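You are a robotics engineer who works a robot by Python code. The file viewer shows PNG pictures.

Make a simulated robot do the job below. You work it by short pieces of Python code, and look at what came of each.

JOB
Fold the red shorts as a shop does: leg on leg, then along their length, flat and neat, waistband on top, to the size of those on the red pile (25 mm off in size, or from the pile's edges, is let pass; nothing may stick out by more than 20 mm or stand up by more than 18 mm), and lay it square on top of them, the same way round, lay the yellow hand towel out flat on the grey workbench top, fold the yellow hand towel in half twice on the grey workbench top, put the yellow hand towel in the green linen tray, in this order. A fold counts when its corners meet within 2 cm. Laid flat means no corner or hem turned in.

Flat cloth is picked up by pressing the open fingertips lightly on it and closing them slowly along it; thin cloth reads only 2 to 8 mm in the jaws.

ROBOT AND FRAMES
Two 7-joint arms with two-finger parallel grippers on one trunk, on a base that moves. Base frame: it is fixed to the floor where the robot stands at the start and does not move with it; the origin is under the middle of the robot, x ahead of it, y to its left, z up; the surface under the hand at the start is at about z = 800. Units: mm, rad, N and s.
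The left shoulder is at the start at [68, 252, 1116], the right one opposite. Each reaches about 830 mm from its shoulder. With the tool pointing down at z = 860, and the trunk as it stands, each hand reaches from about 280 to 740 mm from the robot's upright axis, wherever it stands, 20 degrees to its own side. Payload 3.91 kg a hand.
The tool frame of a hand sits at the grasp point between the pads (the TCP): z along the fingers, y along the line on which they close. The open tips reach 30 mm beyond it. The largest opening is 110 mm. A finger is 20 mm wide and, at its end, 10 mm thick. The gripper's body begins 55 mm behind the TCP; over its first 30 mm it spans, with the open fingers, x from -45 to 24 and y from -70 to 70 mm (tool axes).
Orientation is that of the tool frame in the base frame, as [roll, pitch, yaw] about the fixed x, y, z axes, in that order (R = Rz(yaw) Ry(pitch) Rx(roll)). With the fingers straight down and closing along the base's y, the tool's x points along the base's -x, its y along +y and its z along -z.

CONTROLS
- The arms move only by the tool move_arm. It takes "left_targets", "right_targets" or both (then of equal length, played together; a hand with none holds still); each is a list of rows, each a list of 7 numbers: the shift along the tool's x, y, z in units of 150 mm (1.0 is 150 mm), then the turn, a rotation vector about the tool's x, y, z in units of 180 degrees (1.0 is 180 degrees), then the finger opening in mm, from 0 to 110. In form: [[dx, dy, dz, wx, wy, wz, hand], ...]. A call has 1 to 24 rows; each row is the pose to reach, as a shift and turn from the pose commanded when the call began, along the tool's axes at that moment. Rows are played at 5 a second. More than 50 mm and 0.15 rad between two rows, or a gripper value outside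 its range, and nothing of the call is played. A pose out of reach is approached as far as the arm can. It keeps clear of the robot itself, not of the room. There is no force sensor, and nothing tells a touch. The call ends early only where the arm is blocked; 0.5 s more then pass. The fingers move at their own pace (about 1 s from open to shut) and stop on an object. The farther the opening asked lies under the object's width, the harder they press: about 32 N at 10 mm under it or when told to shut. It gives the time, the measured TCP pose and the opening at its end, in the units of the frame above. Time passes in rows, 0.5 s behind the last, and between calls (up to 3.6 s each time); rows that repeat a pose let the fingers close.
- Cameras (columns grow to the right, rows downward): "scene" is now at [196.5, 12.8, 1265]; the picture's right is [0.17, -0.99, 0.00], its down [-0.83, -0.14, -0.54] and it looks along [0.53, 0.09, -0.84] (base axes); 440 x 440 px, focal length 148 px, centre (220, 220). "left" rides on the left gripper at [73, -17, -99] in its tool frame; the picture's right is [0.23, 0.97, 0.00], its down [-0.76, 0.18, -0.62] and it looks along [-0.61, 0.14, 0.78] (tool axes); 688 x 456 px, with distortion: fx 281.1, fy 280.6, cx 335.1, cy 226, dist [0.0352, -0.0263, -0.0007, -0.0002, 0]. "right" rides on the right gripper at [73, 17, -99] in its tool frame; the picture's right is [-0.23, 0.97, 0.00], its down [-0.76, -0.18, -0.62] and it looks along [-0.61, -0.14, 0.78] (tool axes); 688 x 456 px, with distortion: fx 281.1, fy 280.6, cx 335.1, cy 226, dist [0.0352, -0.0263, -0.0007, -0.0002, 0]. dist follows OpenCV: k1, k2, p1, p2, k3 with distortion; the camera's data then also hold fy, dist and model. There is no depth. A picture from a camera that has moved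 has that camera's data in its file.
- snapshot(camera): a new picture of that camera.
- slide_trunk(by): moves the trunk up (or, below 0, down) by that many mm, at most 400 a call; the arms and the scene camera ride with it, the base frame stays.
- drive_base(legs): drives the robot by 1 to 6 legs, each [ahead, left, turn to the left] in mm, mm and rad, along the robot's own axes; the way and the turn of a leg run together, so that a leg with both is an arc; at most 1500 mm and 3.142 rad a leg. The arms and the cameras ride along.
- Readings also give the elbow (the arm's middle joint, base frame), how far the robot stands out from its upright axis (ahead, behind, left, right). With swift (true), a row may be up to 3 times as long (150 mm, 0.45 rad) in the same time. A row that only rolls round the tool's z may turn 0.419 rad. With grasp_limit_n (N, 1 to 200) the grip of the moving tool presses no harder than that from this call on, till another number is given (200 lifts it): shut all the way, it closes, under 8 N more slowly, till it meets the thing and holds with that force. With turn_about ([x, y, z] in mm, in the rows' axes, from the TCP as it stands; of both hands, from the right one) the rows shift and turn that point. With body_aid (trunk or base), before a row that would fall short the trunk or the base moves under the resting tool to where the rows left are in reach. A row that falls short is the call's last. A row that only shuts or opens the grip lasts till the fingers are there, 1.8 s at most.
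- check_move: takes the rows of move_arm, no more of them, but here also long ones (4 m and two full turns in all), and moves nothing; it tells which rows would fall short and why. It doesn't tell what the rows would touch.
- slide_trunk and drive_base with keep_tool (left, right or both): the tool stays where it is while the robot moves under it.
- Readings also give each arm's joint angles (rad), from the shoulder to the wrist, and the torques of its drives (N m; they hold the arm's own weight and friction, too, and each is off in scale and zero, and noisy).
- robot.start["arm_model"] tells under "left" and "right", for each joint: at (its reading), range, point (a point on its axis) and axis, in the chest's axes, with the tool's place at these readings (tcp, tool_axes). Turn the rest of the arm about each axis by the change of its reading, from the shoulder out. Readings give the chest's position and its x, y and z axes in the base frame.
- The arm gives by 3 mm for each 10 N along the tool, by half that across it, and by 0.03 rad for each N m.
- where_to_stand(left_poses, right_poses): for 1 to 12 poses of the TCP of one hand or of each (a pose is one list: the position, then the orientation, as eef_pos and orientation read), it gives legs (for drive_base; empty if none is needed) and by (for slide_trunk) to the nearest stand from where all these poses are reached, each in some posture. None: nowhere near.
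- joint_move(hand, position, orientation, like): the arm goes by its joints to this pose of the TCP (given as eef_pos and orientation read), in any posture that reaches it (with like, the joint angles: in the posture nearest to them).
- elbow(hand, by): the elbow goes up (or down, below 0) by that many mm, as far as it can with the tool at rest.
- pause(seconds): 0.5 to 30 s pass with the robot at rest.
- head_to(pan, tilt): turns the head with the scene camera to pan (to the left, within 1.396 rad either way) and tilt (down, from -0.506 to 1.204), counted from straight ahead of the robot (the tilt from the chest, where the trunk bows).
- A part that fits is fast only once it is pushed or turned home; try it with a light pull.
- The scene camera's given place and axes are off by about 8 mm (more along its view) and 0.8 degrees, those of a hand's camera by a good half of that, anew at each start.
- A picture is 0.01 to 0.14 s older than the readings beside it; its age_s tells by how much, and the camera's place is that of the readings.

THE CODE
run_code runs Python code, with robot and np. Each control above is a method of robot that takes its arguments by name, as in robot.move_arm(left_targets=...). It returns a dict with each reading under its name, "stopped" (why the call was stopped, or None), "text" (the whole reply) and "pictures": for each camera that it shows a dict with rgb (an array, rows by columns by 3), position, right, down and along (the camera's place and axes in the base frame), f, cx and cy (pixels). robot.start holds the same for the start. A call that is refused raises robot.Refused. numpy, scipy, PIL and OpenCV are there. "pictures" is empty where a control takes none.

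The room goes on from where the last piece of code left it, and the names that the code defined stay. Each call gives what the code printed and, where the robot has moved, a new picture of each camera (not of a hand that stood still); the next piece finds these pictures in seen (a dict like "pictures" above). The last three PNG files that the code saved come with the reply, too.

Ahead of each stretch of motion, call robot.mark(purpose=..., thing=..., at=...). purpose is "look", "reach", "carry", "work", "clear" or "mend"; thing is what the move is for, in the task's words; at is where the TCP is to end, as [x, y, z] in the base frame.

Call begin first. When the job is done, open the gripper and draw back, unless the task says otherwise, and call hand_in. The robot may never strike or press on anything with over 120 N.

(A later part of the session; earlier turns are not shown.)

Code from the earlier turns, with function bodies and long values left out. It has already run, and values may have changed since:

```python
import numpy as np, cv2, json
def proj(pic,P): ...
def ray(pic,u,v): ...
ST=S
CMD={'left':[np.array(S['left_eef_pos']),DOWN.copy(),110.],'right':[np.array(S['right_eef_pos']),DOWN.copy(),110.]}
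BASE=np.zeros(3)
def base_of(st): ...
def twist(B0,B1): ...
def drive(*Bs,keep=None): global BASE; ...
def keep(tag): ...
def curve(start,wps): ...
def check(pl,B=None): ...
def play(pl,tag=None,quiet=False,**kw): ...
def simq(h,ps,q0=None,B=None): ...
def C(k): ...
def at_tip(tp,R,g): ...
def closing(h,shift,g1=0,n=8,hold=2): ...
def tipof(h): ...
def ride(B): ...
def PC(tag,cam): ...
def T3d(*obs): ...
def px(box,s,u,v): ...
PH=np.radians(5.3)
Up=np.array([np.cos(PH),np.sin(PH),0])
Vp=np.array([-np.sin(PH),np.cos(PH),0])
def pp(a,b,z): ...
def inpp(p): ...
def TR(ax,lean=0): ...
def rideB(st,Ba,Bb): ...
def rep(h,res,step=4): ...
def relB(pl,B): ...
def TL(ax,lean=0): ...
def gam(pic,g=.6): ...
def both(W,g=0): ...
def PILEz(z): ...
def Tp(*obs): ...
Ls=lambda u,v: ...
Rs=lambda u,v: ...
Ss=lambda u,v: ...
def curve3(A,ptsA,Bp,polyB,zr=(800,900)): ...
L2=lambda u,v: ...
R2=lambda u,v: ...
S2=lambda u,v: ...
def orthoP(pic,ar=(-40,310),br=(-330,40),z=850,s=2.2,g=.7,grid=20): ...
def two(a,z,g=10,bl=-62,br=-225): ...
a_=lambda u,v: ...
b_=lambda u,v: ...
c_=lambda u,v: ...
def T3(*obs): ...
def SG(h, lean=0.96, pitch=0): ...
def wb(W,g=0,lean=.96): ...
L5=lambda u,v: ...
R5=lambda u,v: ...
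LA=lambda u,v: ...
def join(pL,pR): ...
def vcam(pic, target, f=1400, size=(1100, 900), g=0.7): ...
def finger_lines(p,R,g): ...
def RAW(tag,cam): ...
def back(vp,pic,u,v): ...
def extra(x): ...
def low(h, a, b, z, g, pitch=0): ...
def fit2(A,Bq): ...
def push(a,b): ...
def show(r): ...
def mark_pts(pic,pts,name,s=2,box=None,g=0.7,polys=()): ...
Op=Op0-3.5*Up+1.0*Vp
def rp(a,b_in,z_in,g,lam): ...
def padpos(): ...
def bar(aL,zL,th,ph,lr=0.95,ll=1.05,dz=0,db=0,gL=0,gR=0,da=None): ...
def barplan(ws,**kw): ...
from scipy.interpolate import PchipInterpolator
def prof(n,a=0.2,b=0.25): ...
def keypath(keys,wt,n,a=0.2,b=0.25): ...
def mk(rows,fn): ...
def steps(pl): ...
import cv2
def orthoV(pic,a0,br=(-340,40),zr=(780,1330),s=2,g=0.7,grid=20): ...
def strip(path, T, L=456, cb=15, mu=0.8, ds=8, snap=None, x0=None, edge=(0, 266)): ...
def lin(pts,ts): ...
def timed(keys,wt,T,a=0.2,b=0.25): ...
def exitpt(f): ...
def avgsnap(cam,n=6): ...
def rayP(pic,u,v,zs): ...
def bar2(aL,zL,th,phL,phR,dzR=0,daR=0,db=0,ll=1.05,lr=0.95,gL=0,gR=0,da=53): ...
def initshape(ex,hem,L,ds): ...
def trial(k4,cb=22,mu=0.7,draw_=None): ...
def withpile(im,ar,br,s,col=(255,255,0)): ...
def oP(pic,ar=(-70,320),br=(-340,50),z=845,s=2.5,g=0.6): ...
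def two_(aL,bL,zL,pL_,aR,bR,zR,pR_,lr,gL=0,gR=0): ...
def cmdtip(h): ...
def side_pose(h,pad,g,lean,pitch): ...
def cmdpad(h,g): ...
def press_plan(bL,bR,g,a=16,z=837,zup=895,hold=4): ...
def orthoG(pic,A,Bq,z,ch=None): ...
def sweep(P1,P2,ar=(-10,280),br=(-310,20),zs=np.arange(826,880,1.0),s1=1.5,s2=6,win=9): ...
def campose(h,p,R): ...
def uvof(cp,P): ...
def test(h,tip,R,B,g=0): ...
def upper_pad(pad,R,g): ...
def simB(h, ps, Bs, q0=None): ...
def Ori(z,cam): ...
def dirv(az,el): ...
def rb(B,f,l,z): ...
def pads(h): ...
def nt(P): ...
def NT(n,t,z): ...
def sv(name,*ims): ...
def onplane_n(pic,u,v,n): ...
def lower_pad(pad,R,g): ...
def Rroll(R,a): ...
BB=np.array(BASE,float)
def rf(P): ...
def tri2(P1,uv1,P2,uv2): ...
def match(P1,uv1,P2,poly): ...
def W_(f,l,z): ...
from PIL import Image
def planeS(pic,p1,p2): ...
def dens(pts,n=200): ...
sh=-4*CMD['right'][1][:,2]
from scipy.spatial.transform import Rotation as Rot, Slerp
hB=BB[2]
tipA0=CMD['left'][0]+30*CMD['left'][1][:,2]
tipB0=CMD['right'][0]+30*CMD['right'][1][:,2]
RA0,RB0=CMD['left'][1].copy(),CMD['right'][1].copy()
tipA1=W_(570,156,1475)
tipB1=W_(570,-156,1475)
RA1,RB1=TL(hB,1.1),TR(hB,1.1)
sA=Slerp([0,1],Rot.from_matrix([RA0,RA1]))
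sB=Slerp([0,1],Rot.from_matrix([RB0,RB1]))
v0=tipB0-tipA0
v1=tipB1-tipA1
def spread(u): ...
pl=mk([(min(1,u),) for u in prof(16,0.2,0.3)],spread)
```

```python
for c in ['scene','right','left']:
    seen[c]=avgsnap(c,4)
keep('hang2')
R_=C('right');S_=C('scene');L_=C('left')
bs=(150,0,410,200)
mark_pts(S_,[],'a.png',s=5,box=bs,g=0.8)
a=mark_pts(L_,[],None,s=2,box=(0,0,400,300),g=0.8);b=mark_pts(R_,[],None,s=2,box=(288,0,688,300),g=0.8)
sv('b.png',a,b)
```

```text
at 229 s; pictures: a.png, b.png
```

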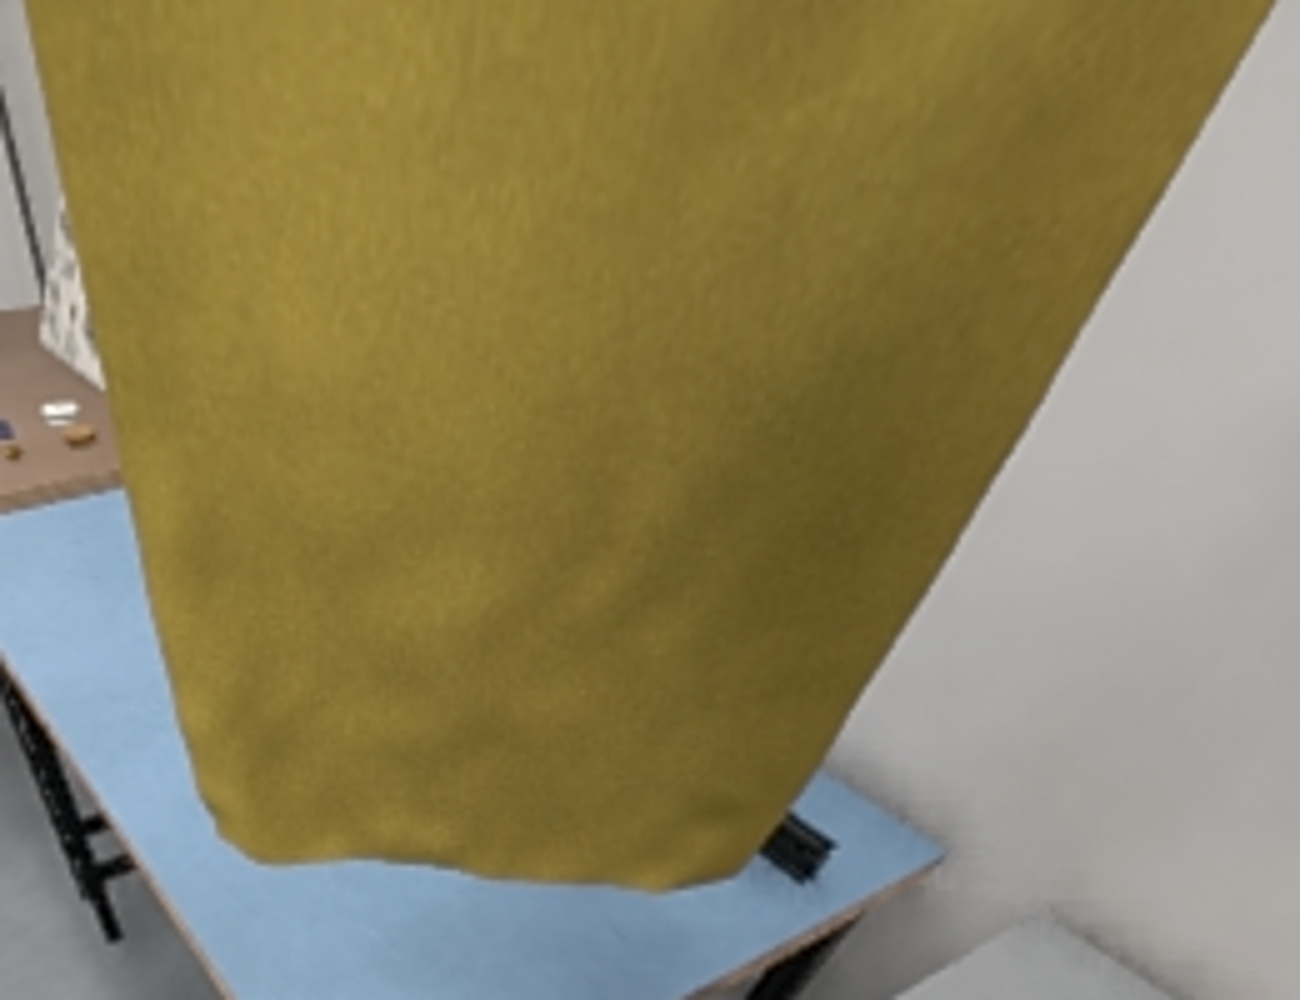

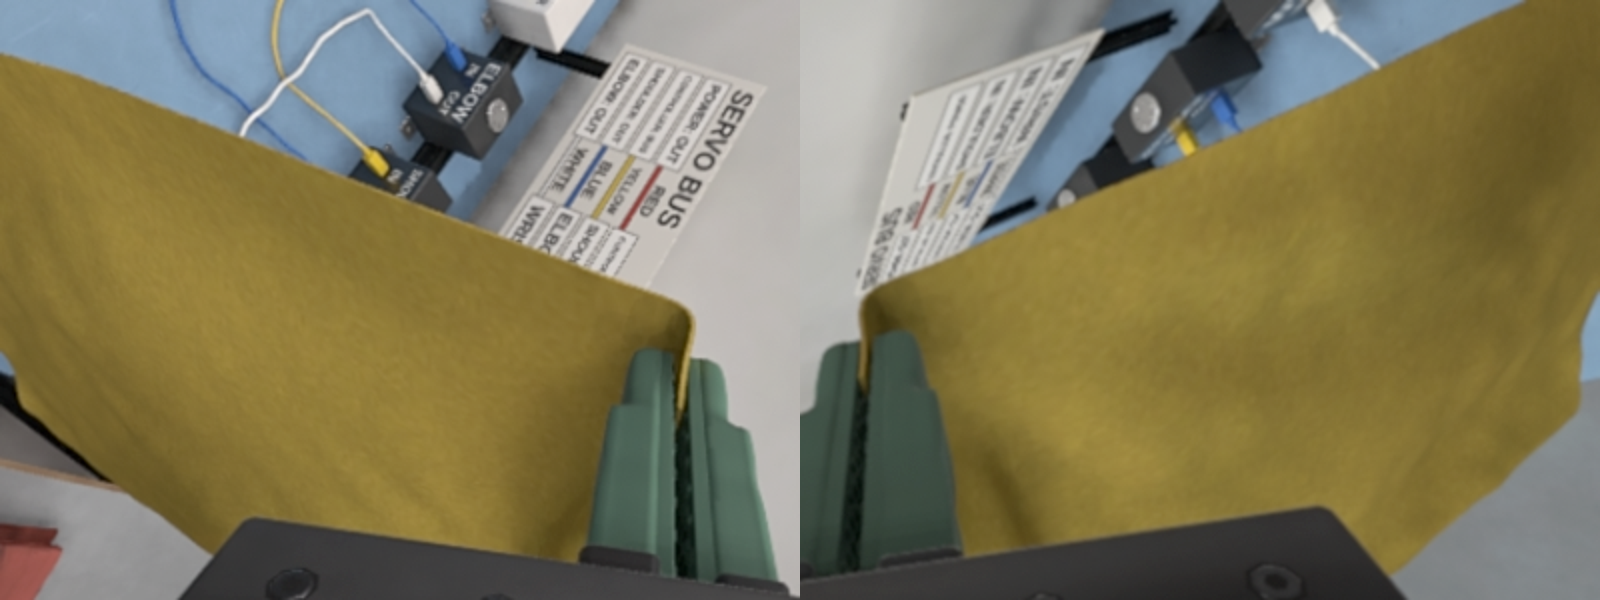

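```python
def onf(pic,u,v,f0):
    d=ray(pic,u,v);n=np.array([np.cos(BB[2]),np.sin(BB[2]),0]);o=W_(f0,0,0)
    return pic['position']+d*((o-pic['position'])@n)/(d@n)
for f0 in (585,600):
    print(f0,[rf(onf(S_,*px(bs,5,u,v),f0)).tolist() for u,v in [(27,0),(100,380),(165,670),(198,790),(218,830),(260,863),(370,858),(480,878),(660,891),(740,875),(775,825),(860,700),(1050,380),(1275,0)]])
a=mark_pts(L_,[],None,s=5,box=(0,100,160,300),g=0.8);b=mark_pts(R_,[],None,s=5,box=(528,100,688,300),g=0.8)
sv('b.png',a,b)
print(rf(L_['position']),rf(R_['position']))
```

```text
585 [[585.0, 181.0, 1253.0], [585.0, 183.0, 1166.0], [585.0, 181.0, 1050.0], [585.0, 176.0, 977.0], [585.0, 167.0, 948.0], [585.0, 141.0, 925.0], [585.0, 65.0, 940.0], [585.0, -8.0, 934.0], [585.0, -122.0, 940.0], [585.0, -163.0, 958.0], [585.0, -166.0, 995.0], [585.0, -172.0, 1067.0], [585.0, -173.0, 1181.0], [585.0, -173.0, 1256.0]]
600 [[600.0, 188.0, 1253.0], [600.0, 190.0, 1162.0], [600.0, 188.0, 1041.0], [600.0, 182.0, 966.0], [600.0, 173.0, 936.0], [600.0, 146.0, 912.0], [600.0, 67.0, 927.0], [600.0, -9.0, 921.0], [600.0, -127.0, 927.0], [600.0, -170.0, 947.0], [600.0, -173.0, 984.0], [600.0, -179.0, 1059.0], [600.0, -180.0, 1178.0], [600.0, -180.0, 1255.0]]
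[ 447.  235. 1517.] [ 449. -229. 1517.]
at 229 s; pictures: b.png
```

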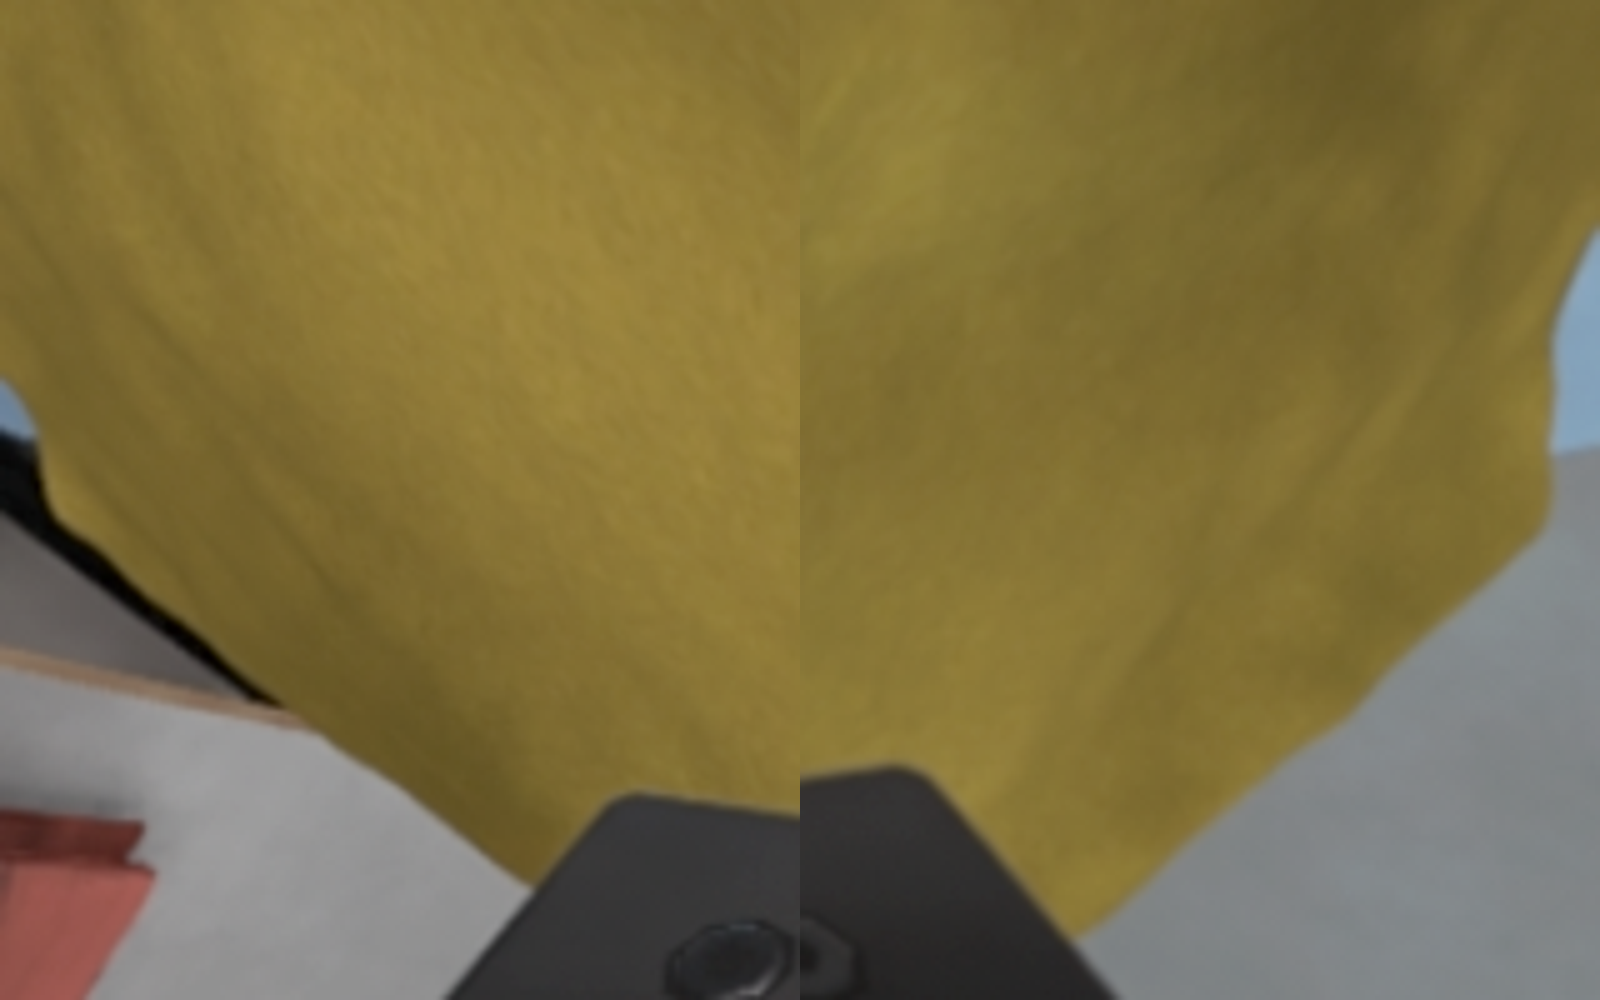

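```python
def dd(d,b,z): return pp(d-146,b,z)
def indd(P): 
    q=np.array(P)-Op; return np.round([q@Up+146,q@Vp,P[2]],1)
b0=-800
P=dd(-180,b0,0); B1=np.array([P[0],P[1],PH])
print(B1,twist(base_of(ST),B1))
rd=ride(B1)
robot.mark(purpose='carry',thing='yellow hand towel',at=[float(x) for x in rd['left'][0]])
r=drive(B1)
print(BASE,indd(tipof('left')),indd(tipof('right')))
```

```text
[ 126.71 -340.02    0.09] [-209.55926151254633, -602.8865253715136, -0.8614971022967641]
t 234.6 stopped None
left pos [ 650.3 -123.1 1486.6] err [ 1.8 -0.6 -2. ] gap 2.2 q [2.8, 0.37, -1.14, 1.25, 1.15, -1.73, -0.81]
right pos [ 686.4 -432.  1487.7] err [ 4.   0.6 -0.9] gap 1.9 q [2.81, 0.37, -1.16, 1.23, 1.17, -1.71, -0.8]
[ 127.77 -336.17    0.11] [ 388.2 -631.8 1473.1] [ 395.5 -943.  1474. ]
at 235 s; pictures: scene, right, left
```

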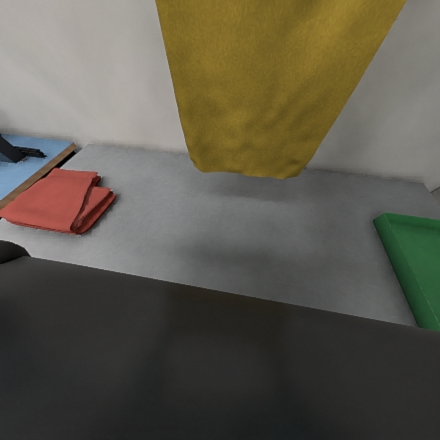

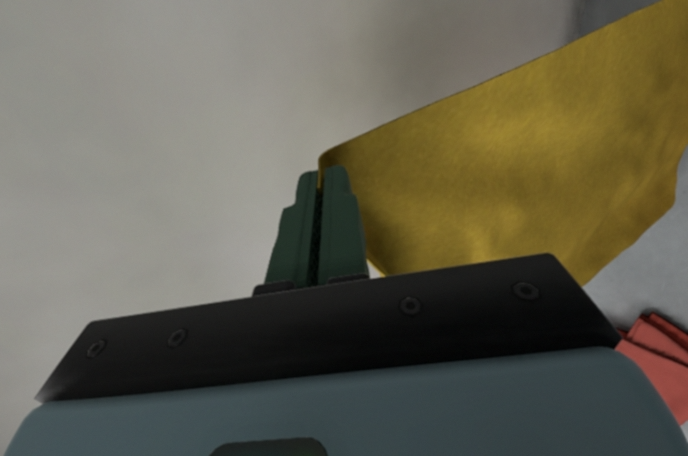

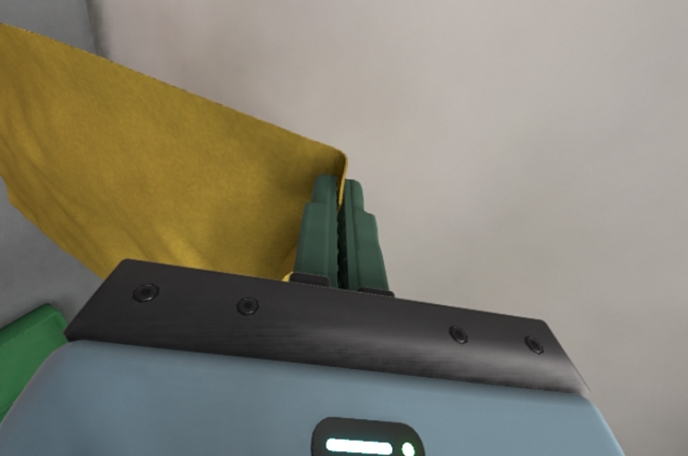

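```python
for c in ['scene','right','left']:
    seen[c]=avgsnap(c,4)
keep('hang3')
R_=C('right');S_=C('scene');L_=C('left')
mark_pts(S_,[],'a.png',s=3.5,box=(0,100,440,340),g=0.8,polys=[[dd(660,0,800),dd(660,-1500,800)],[dd(35,-615,800),dd(585,-615,800),dd(585,-965,800),dd(35,-965,800)]])
oP(S_,(-60,360),(-420,80),848,2).save('b.png')
```

```text
at 236 s; pictures: a.png, b.png
```

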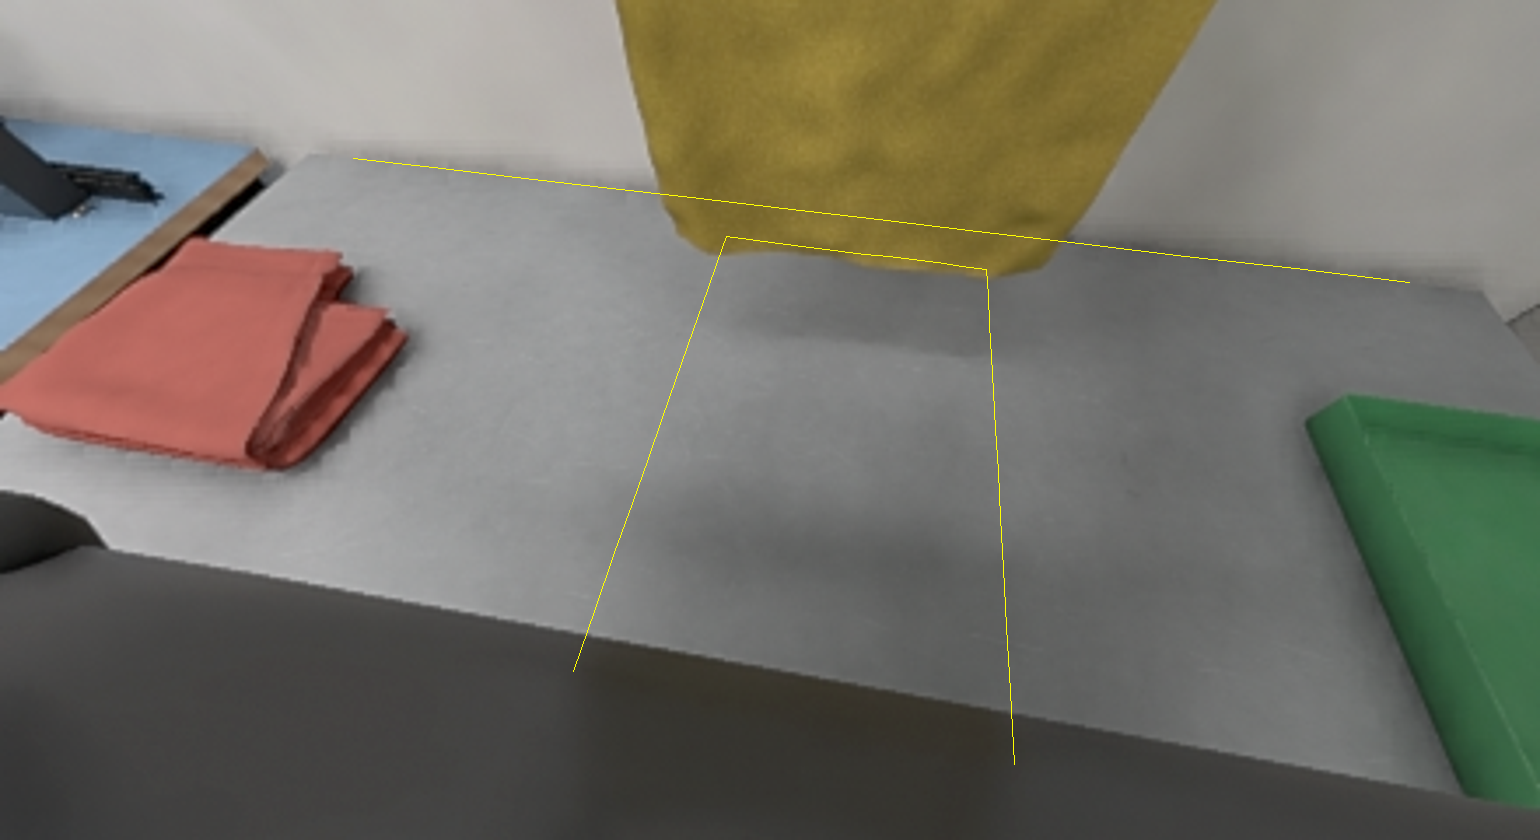

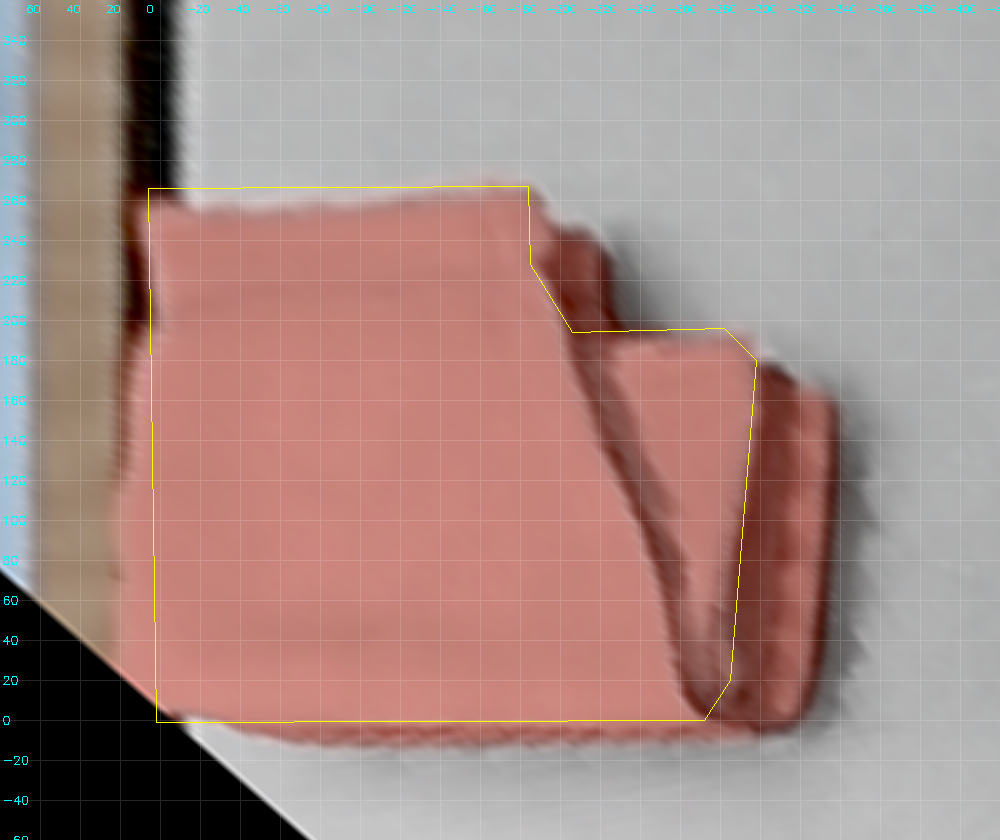

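```python
BB=BASE.copy()
def ymask(pic):
    im=pic['rgb'].astype(float); return (im[...,0]-im[...,2]>0.45*im[...,0])&(im[...,1]>0.7*im[...,0])&(im[...,0]>35)&(im[...,1]<im[...,0]*1.02)
mS=ymask(S_)
cols=range(192,300,6); edge=[]
for c in cols:
    rows=np.where(mS[:230,c])[0]
    if len(rows): edge.append((c,rows.max()+.5))
mR=ymask(R_);mL=ymask(L_)
for c,v in edge:
    d=ray(S_,c,v); res=[]
    for pic,m in((R_,mR),(L_,mL)):
        ts=np.arange(380,700,1.);Ps=S_['position']+ts[:,None]*d; uv=proj(pic,Ps)
        ok=(uv[:,0]>0)&(uv[:,0]<687)&(uv[:,1]>0)&(uv[:,1]<258)
        ins=np.zeros(len(ts),bool); ins[ok]=m[np.round(uv[ok,1]).astype(int),np.round(uv[ok,0]).astype(int)]
        tr=[i for i in range(1,len(ts)) if ok[i] and ok[i-1] and ins[i] and not ins[i-1]]
        res.append([indd(Ps[i]).round().tolist() for i in tr][:2])
    print(c,v,res)
```

```text
192 161.5 [[[384.0, -628.0, 978.0]], []]
198 169.5 [[[382.0, -644.0, 952.0]], []]
204 171.5 [[[378.0, -664.0, 950.0]], []]
210 171.5 [[[385.0, -682.0, 947.0]], []]
216 171.5 [[[391.0, -701.0, 945.0]], []]
222 170.5 [[[397.0, -719.0, 947.0]], []]
228 171.5 [[[399.0, -739.0, 944.0]], []]
234 171.5 [[], []]
240 172.5 [[], []]
246 174.5 [[], []]
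252 175.5 [[], []]
258 176.5 [[], []]
264 176.5 [[], []]
270 177.5 [[], [[407.0, -875.0, 935.0]]]
276 177.5 [[], [[402.0, -892.0, 942.0]]]
282 178.5 [[], [[399.0, -910.0, 944.0]]]
288 177.5 [[], [[404.0, -928.0, 946.0]]]
294 176.5 [[], [[408.0, -945.0, 949.0]]]
at 236 s; pictures: none, as the robot has not moved
```

```python
from PIL import ImageDraw
def simlay(keysT,L=533,cb=14,mu=0.7,snap=0.5,x0=None):
    K=np.array(keysT,float); fn=PchipInterpolator(K[:,0],K[:,1:],axis=0)
    def path(t):
        d,z,le=fn(min(t,K[-1,0])); return d,z+30,np.pi/2+le
    return strip(path,K[-1,0],L=L,cb=cb,mu=mu,ds=10,snap=snap,edge=(-3000,3000),x0=x0)
def drawlay(out,name,s=1.5):
    im=Image.new('RGB',(int(760*s),int(720*s)),'white');d=ImageDraw.Draw(im)
    q=lambda a,z:((a+40)*s,(1530-z)*s)
    d.line([q(0,830),q(660,830)],fill='black');d.line([q(675,830),q(675,1500)],fill='black')
    for i,(t,X) in enumerate(out):
        d.line([q(*p) for p in X],fill=(int(255*i/len(out)),0,255-int(255*i/len(out))));d.text(q(*X[0]),'%.1f'%t,fill='black')
    im.save(name)
keysT=[(0,632,1350,1.25),(1.0,632,1350,1.25),(1.4,620,1333,1.25),(1.8,580,1312,1.25),(2.2,528,1286,1.25),(2.6,470,1240,1.2),(3.0,412,1180,1.2),(3.4,355,1120,1.2),(3.9,322,1085,1.15),(4.6,322,1085,1.15),(5.0,290,1052,1.15),(5.5,215,980,1.15),(6.0,140,905,1.15),(6.5,85,845,1.15),(7.1,58,813,1.2),(7.5,58,813,1.2)]
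for mu in (0.4,0.8):
    out=simlay(keysT,mu=mu,snap=0.4)
    print(mu,[(round(t,1),round(X[-1,0])) for t,X in out])
drawlay(out,'a.png')
```

```text
0.4 [(np.float64(0.0), 632), (np.float64(0.4), 632), (np.float64(0.8), 633), (np.float64(1.2), 633), (np.float64(1.6), 632), (np.float64(2.0), 632), (np.float64(2.4), 636), (np.float64(2.8), 634), (np.float64(3.2), 634), (np.float64(3.6), 634), (np.float64(4.0), 634), (np.float64(4.4), 634), (np.float64(4.8), 634), (np.float64(5.2), 634), (np.float64(5.6), 634), (np.float64(6.0), 634), (np.float64(6.4), 613), (np.float64(6.8), 597), (np.float64(7.2), 590), (np.float64(7.5), 590)]
0.8 [(np.float64(0.0), 632), (np.float64(0.4), 632), (np.float64(0.8), 633), (np.float64(1.2), 633), (np.float64(1.6), 632), (np.float64(2.0), 632), (np.float64(2.4), 636), (np.float64(2.8), 636), (np.float64(3.2), 636), (np.float64(3.6), 636), (np.float64(4.0), 636), (np.float64(4.4), 636), (np.float64(4.8), 636), (np.float64(5.2), 636), (np.float64(5.6), 636), (np.float64(6.0), 636), (np.float64(6.4), 616), (np.float64(6.8), 598), (np.float64(7.2), 591), (np.float64(7.5), 591)]
at 236 s; pictures: a.png
```

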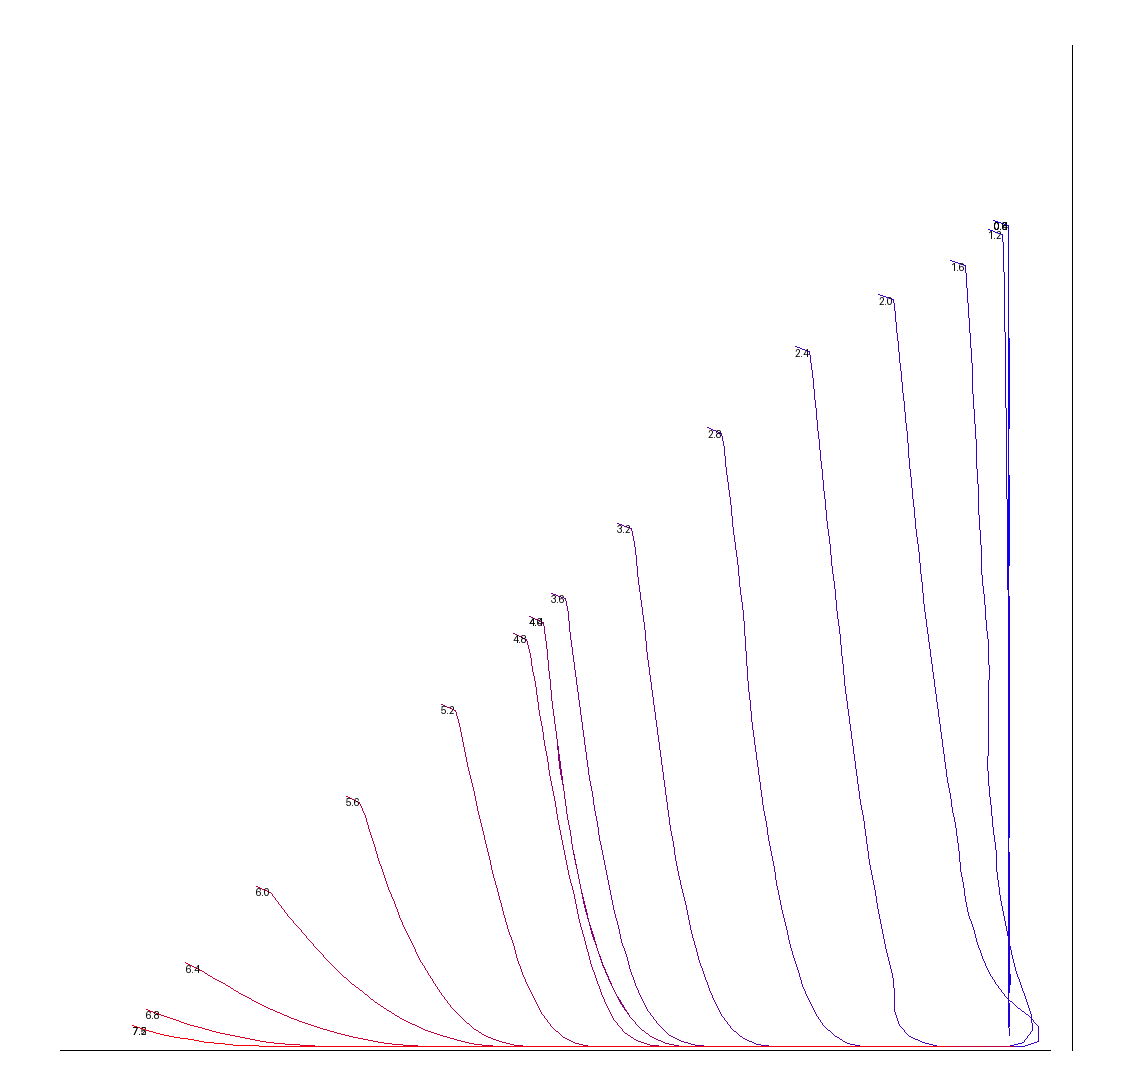

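```python
def laykeys(d0=632,z0=1346):
    return [(0,d0,z0,1.25),(0.6,d0,z0,1.25),(0.8,d0-6,z0-1,1.25),(1.0,d0-24,z0-5,1.25),(1.2,d0-52,z0-13,1.25),(1.4,d0-84,z0-25,1.25),(1.6,d0-116,z0-42,1.25),(2.0,d0-176,z0-88,1.22),(2.4,d0-232,z0-146,1.2),(2.8,d0-285,z0-208,1.2),(3.3,d0-318,z0-250,1.15),(3.6,d0-318,z0-250,1.15)]
ims=[]
for L,mu in ((525,0.5),(533,0.5),(533,1.0),(543,1.0)):
    out=simlay(laykeys(),L=L,mu=mu,snap=0.1)
    print(L,mu,[(round(float(t),1),round(X[-1,0]),round(X[:,0].max()-X[-1,0])) for t,X in out[8::2]])
    s=3;im=Image.new('RGB',(int(200*s),int(140*s)),'white');d=ImageDraw.Draw(im)
    for i,(t,X) in enumerate(out): d.line([((p[0]-480)*s,(960-p[1])*s) for p in X],fill=(int(255*i/len(out)),0,255-int(255*i/len(out))))
    ims.append(np.array(im))
Image.fromarray(np.vstack([np.hstack(ims[:2]),np.hstack(ims[2:])])).save('a.png')
```

```text
525 0.5 [(0.8, 633, 0), (1.0, 633, 0), (1.2, 624, 0), (1.4, 609, 0), (1.6, 601, 0), (1.8, 593, 0), (2.0, 593, 0), (2.2, 593, 0), (2.4, 593, 0), (2.6, 593, 0), (2.8, 593, 0), (3.0, 593, 0), (3.2, 593, 0), (3.4, 593, 0), (3.6, 593, 0)]
533 0.5 [(0.8, 633, 0), (1.0, 633, 0), (1.2, 627, 0), (1.4, 624, 0), (1.6, 614, 0), (1.8, 607, 0), (2.0, 607, 0), (2.2, 607, 0), (2.4, 607, 0), (2.6, 607, 0), (2.8, 607, 0), (3.0, 607, 0), (3.2, 607, 0), (3.4, 607, 0), (3.6, 607, 0)]
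533 1.0 [(0.8, 633, 0), (1.0, 633, 0), (1.2, 627, 0), (1.4, 626, 0), (1.6, 621, 0), (1.8, 619, 0), (2.0, 619, 0), (2.2, 619, 0), (2.4, 619, 0), (2.6, 619, 0), (2.8, 619, 0), (3.0, 619, 0), (3.2, 619, 0), (3.4, 619, 0), (3.6, 619, 0)]
543 1.0 [(0.8, 632, 7), (1.0, 632, 12), (1.2, 632, 15), (1.4, 632, 14), (1.6, 632, 6), (1.8, 626, 0), (2.0, 626, 0), (2.2, 626, 0), (2.4, 626, 0), (2.6, 626, 0), (2.8, 626, 0), (3.0, 626, 0), (3.2, 626, 0), (3.4, 626, 0), (3.6, 626, 0)]
at 236 s; pictures: a.png
```

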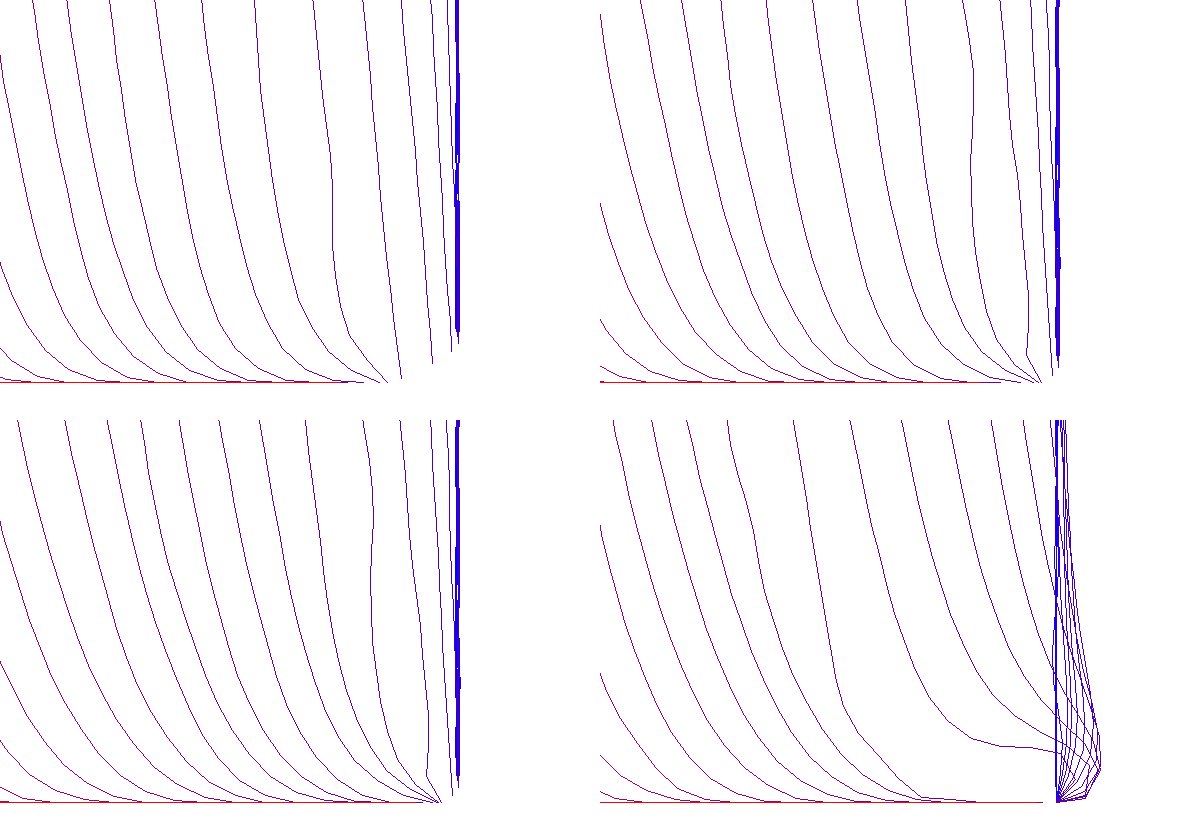

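```python
b0=-790
def two(d,z,le,w=320,g=0,bc=None,ax=PH):
    bc=b0 if bc is None else bc
    return at_tip(dd(d,bc+w/2,z),TL(ax,le),g),at_tip(dd(d,bc-w/2,z),TR(ax,le),g)
wl,wr=two(628,1346,1.25)
def blend(n,wl,wr,a=0.4,b=0.45):
    out={}
    for h,w in(('left',wl),('right',wr)):
        c=curve(CMD[h],[w]); out[h]=[c(u) for u in prof(n,a,b)]
    return out
p1=blend(12,wl,wr);steps(p1);check(p1)
K=np.array([(0,628,1346,1.25),(0.2,622,1345,1.25),(0.4,604,1341,1.25),(0.6,576,1333,1.25),(0.8,544,1321,1.25),(1.0,512,1304,1.25),(1.4,452,1258,1.22),(1.8,396,1200,1.2),(2.2,353,1150,1.17),(2.6,340,1133,1.15)])
fK=PchipInterpolator(K[:,0],K[:,1:],axis=0)
p2=mk([fK(t) for t in np.arange(1,14)*0.2],two)
P=dd(-420,b0,0);B2=np.array([P[0],P[1],BASE[2]])
p3=mk(keypath([(340,1133,1.15),(290,1075,1.15),(200,975,1.15),(125,890,1.15),(78,838,1.18),(56,813,1.2)],(1,1,0),18),two)
for h in('left','right'):
    q=rep(h,simq(h,p1[h]+p2[h]))
    q=rep(h,simB(h,[p2[h][-1]]*6,np.linspace(BASE,B2,6),q))
    q=rep(h,simB(h,p3[h],B2,q))
```

```text
left rows 12 max step 33.1 mm 0.018 rad
right rows 12 max step 32.6 mm 0.018 rad
rows 12 | every row is in reach
left maxerr 0.0 minmargin [0.17 0.6  1.23 0.11 1.72 0.29 2.05] maxstep 0.2 end [ 2.23  0.78 -1.34  2.41  0.75 -1.7  -0.1 ]
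left maxerr 0.0 minmargin [0.73 0.9  1.15 0.11 2.11 0.31 2.53] maxstep 0.22 end [ 2.17  0.5  -1.42  1.48  0.67 -1.14 -0.47]
left maxerr 0.0 minmargin [0.81 0.91 0.7  0.21 2.21 0.41 2.54] maxstep 0.1 end [ 1.49  0.74 -1.86  2.29 -0.39 -1.6   0.21]
right maxerr 0.0 minmargin [0.16 0.64 1.19 0.09 1.69 0.28 2.1 ] maxstep 0.19 end [ 2.27  0.78 -1.38  2.42  0.77 -1.73 -0.05]
right maxerr 0.0 minmargin [0.69 0.96 1.11 0.09 2.09 0.28 2.56] maxstep 0.22 end [ 2.19  0.56 -1.45  1.52  0.68 -1.15 -0.44]
right maxerr 0.0 minmargin [0.78 0.97 0.66 0.19 2.2  0.37 2.58] maxstep 0.1 end [ 1.52  0.76 -1.9   2.31 -0.39 -1.63  0.24]
at 236 s; pictures: scene
```

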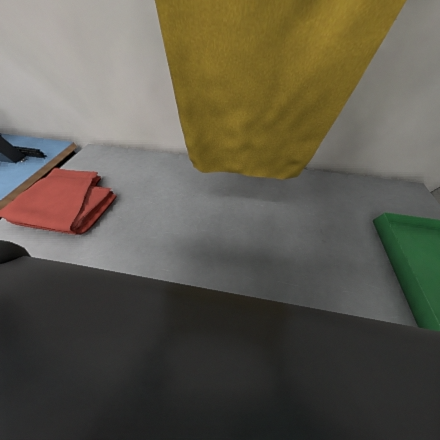

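```python
robot.mark(purpose='carry',thing='yellow hand towel',at=[float(x) for x in p1['left'][-1][0]])
r=play(p1)
print(indd(tipof('left')),indd(tipof('right')))
```

```text
t 238.4 stopped None
left pos [ 890.2  -99.5 1354.6] err [ 3.  -0.8 -0.9] gap 2.2 q [2.45, 0.18, -1.24, 0.74, 0.87, -1.05, -0.98]
right pos [ 919.7 -418.8 1351.5] err [ 2.9 -1.4 -4. ] gap 1.9 q [2.46, 0.22, -1.28, 0.81, 0.88, -1.08, -0.92]
[ 630.9 -630.9 1345.1] [ 630.7 -951.9 1341.8]
at 239 s; pictures: scene, right, left
```

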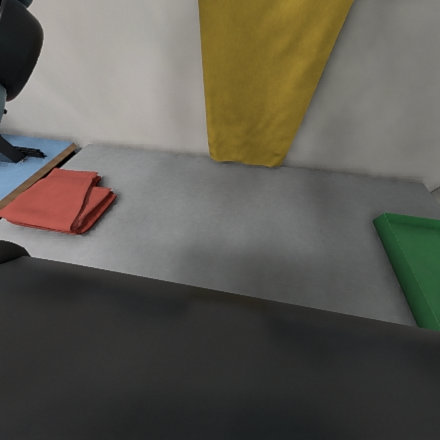

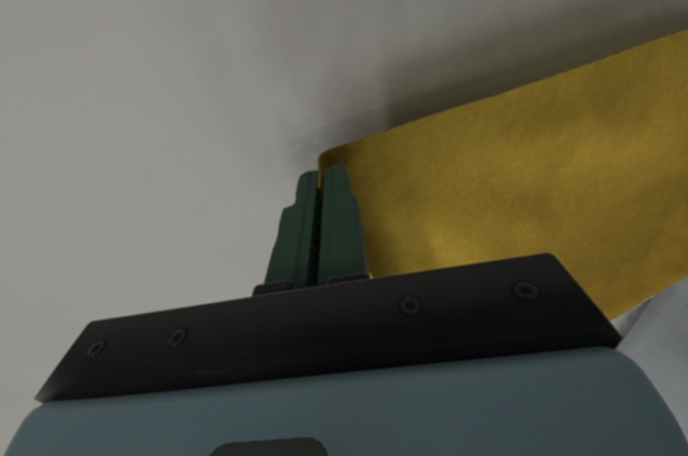

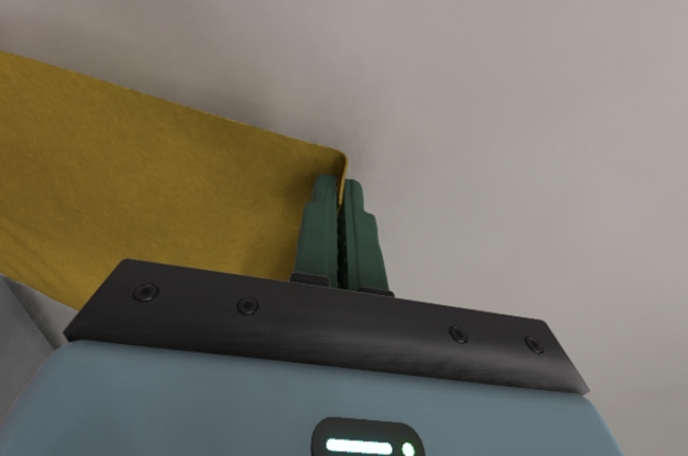

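```python
seen['scene']=avgsnap('scene',6);S_=C('scene')
a=mark_pts(S_,[],None,s=12,box=(190,125,310,185),g=0.8)
b=mark_pts(S_,[],None,s=12,box=(190,125,310,185),g=0.8,polys=[[dd(660,-500,800),dd(660,-1100,800)],[dd(636,-615,815),dd(636,-965,815)]])
Image.fromarray(np.vstack([np.array(a),np.array(b)])).save('a.png')
```

```text
at 240 s; pictures: a.png
```

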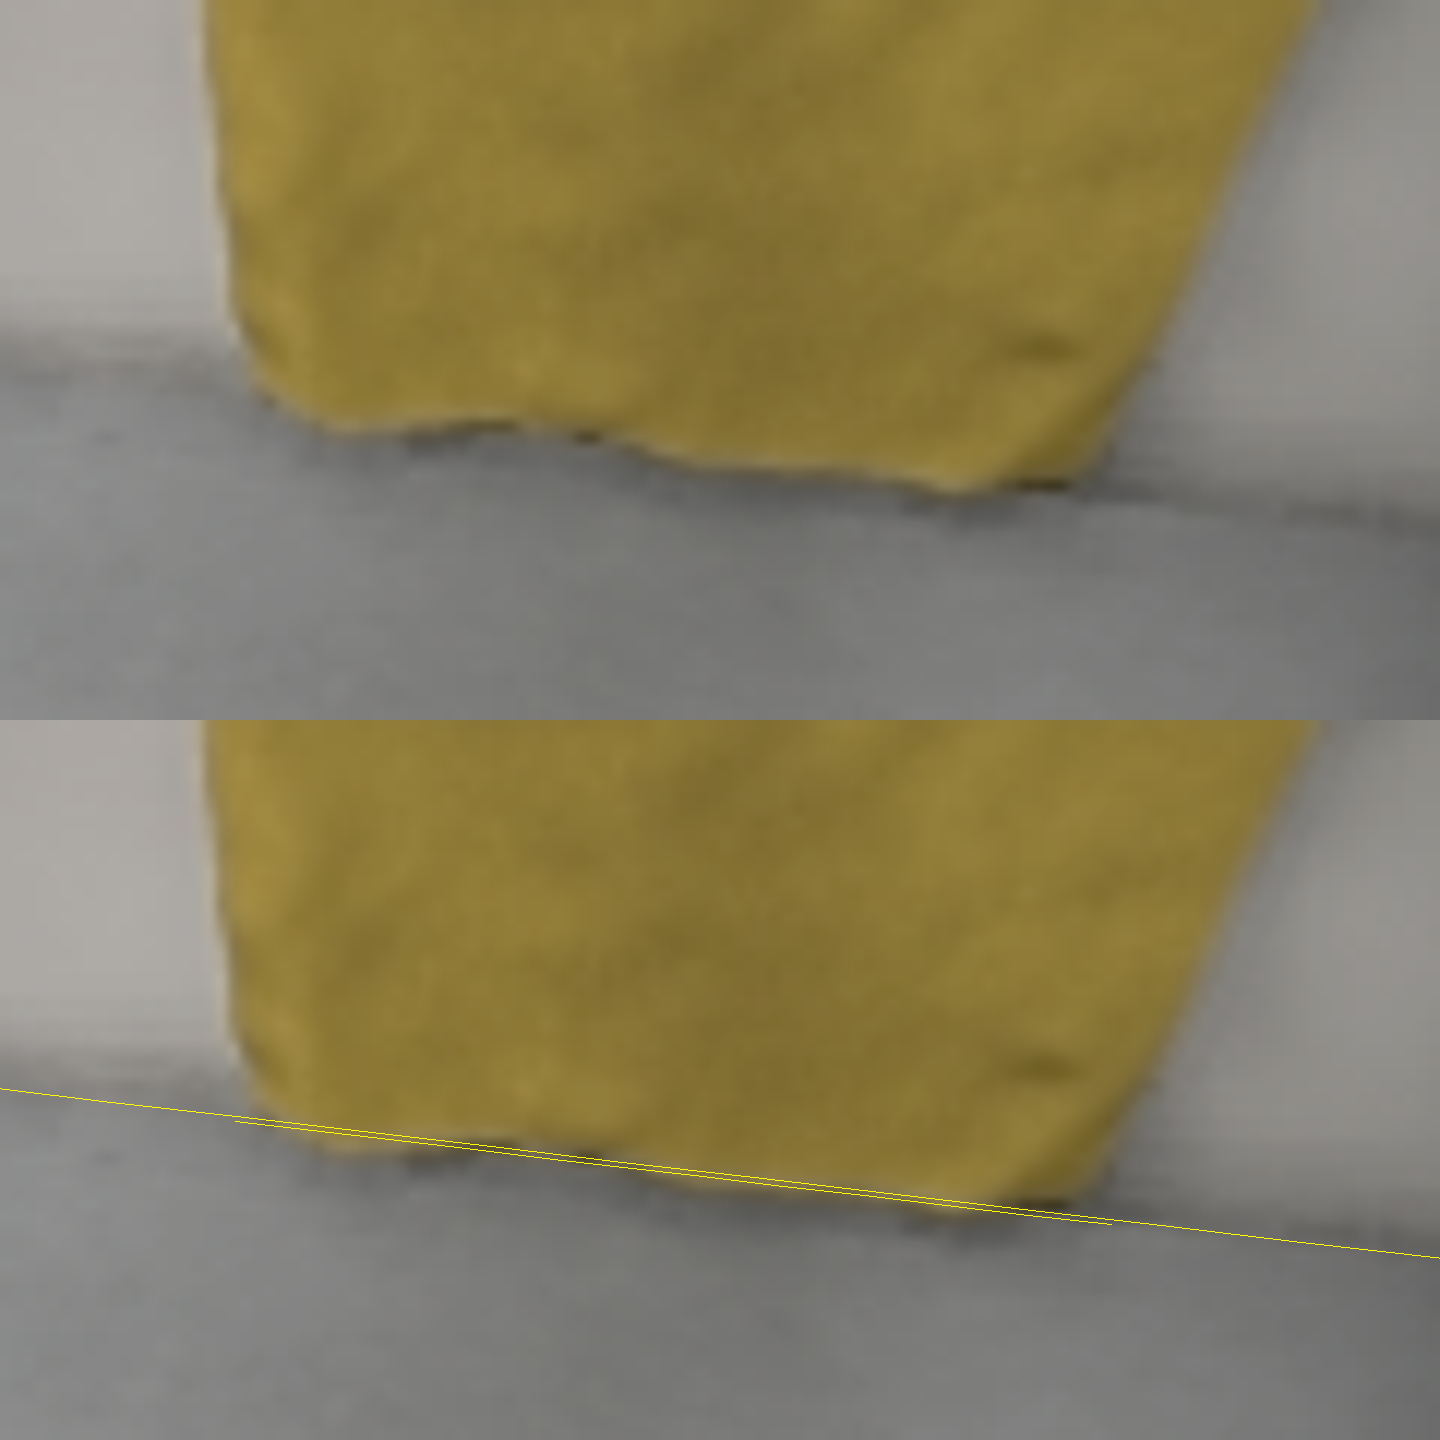

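```python
K=np.array([(0,628,1346,1.25),(0.2,622,1345,1.25),(0.4,604,1342,1.25),(0.6,576,1335,1.25),(0.8,544,1323,1.25),(1.0,512,1306,1.25),(1.4,452,1259,1.22),(1.8,398,1203,1.2),(2.2,362,1162,1.17),(2.4,356,1155,1.16)])
fK=PchipInterpolator(K[:,0],K[:,1:],axis=0)
p2=mk([fK(t) for t in np.arange(1,13)*0.2],two)
steps(p2)
robot.mark(purpose='work',thing='yellow hand towel',at=[float(x) for x in p2['left'][-1][0]])
r=play(p2)
print(indd(tipof('left')),indd(tipof('right')))
```

```text
left rows 12 max step 40.2 mm 0.018 rad
right rows 12 max step 40.2 mm 0.018 rad
t 243.3 stopped None
left pos [ 618.  -120.7 1165. ] err [ 0.7  3.1 -2. ] gap 2.2 q [2.27, 0.78, -1.33, 2.33, 0.78, -1.66, -0.16]
right pos [ 647.5 -443.8 1166.7] err [ 0.6 -1.4 -0.3] gap 1.9 q [2.31, 0.77, -1.35, 2.34, 0.8, -1.69, -0.1]
[ 357.  -626.9 1153. ] [ 356.4 -951.5 1154.5]
at 244 s; pictures: scene, right, left
```

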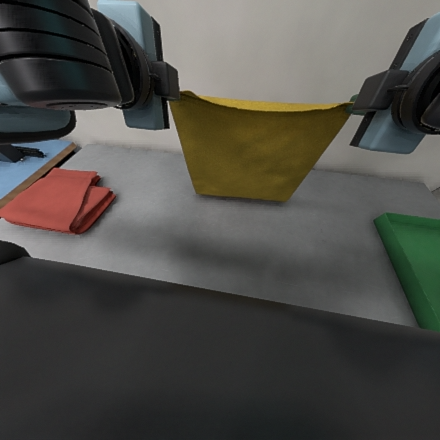

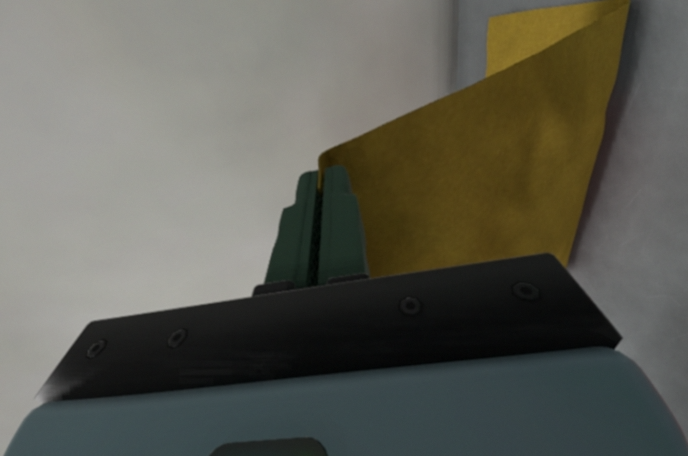

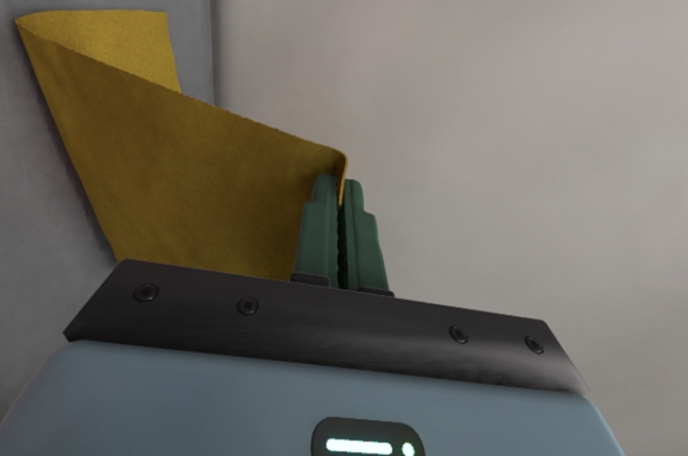

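```python
for c in ['scene','right','left']:
    seen[c]=avgsnap(c,3)
keep('mid')
R_=C('right');S_=C('scene');L_=C('left')
def orthoD(pic,dr=(-30,690),br=(-1030,-550),z=802,s=1.6,g=.7,grid=20):
    Ds=np.arange(dr[1],dr[0],-1/s);Bs=np.arange(br[1],br[0],-1/s);A,Bm=np.meshgrid(Ds,Bs,indexing='ij')
    P=Op+(A[...,None]-146)*Up+Bm[...,None]*Vp+[0,0,z];uv=proj(pic,P).astype(np.float32)
    im=cv2.remap(np.ascontiguousarray(gam(pic,g)['rgb']),uv[...,0],uv[...,1],cv2.INTER_CUBIC);ov=im.copy()
    for a in range(int(np.ceil(dr[0]/grid)*grid),dr[1],grid):
        r=int(round((dr[1]-a)*s));cv2.line(ov,(0,r),(9999,r),(255,255,255))
        for x in(im,ov): cv2.putText(x,str(a),(2,r+4),0,.4,(0,255,255))
    for k,b in enumerate(range(int(np.ceil(br[0]/grid)*grid),br[1],grid)):
        c=int(round((br[1]-b)*s));cv2.line(ov,(c,0),(c,9999),(255,255,255))
        if grid*s>38 or k%2==0:
            for x in(im,ov): cv2.putText(x,str(-b),(c-12,12),0,.38,(0,255,255))
    return cv2.addWeighted(ov,.15,im,.85,0)
sv('a.png',orthoD(L_,(380,700),(-760,-560),s=3),orthoD(R_,(380,700),(-1020,-820),s=3))
```

```text
at 244 s; pictures: a.png
```

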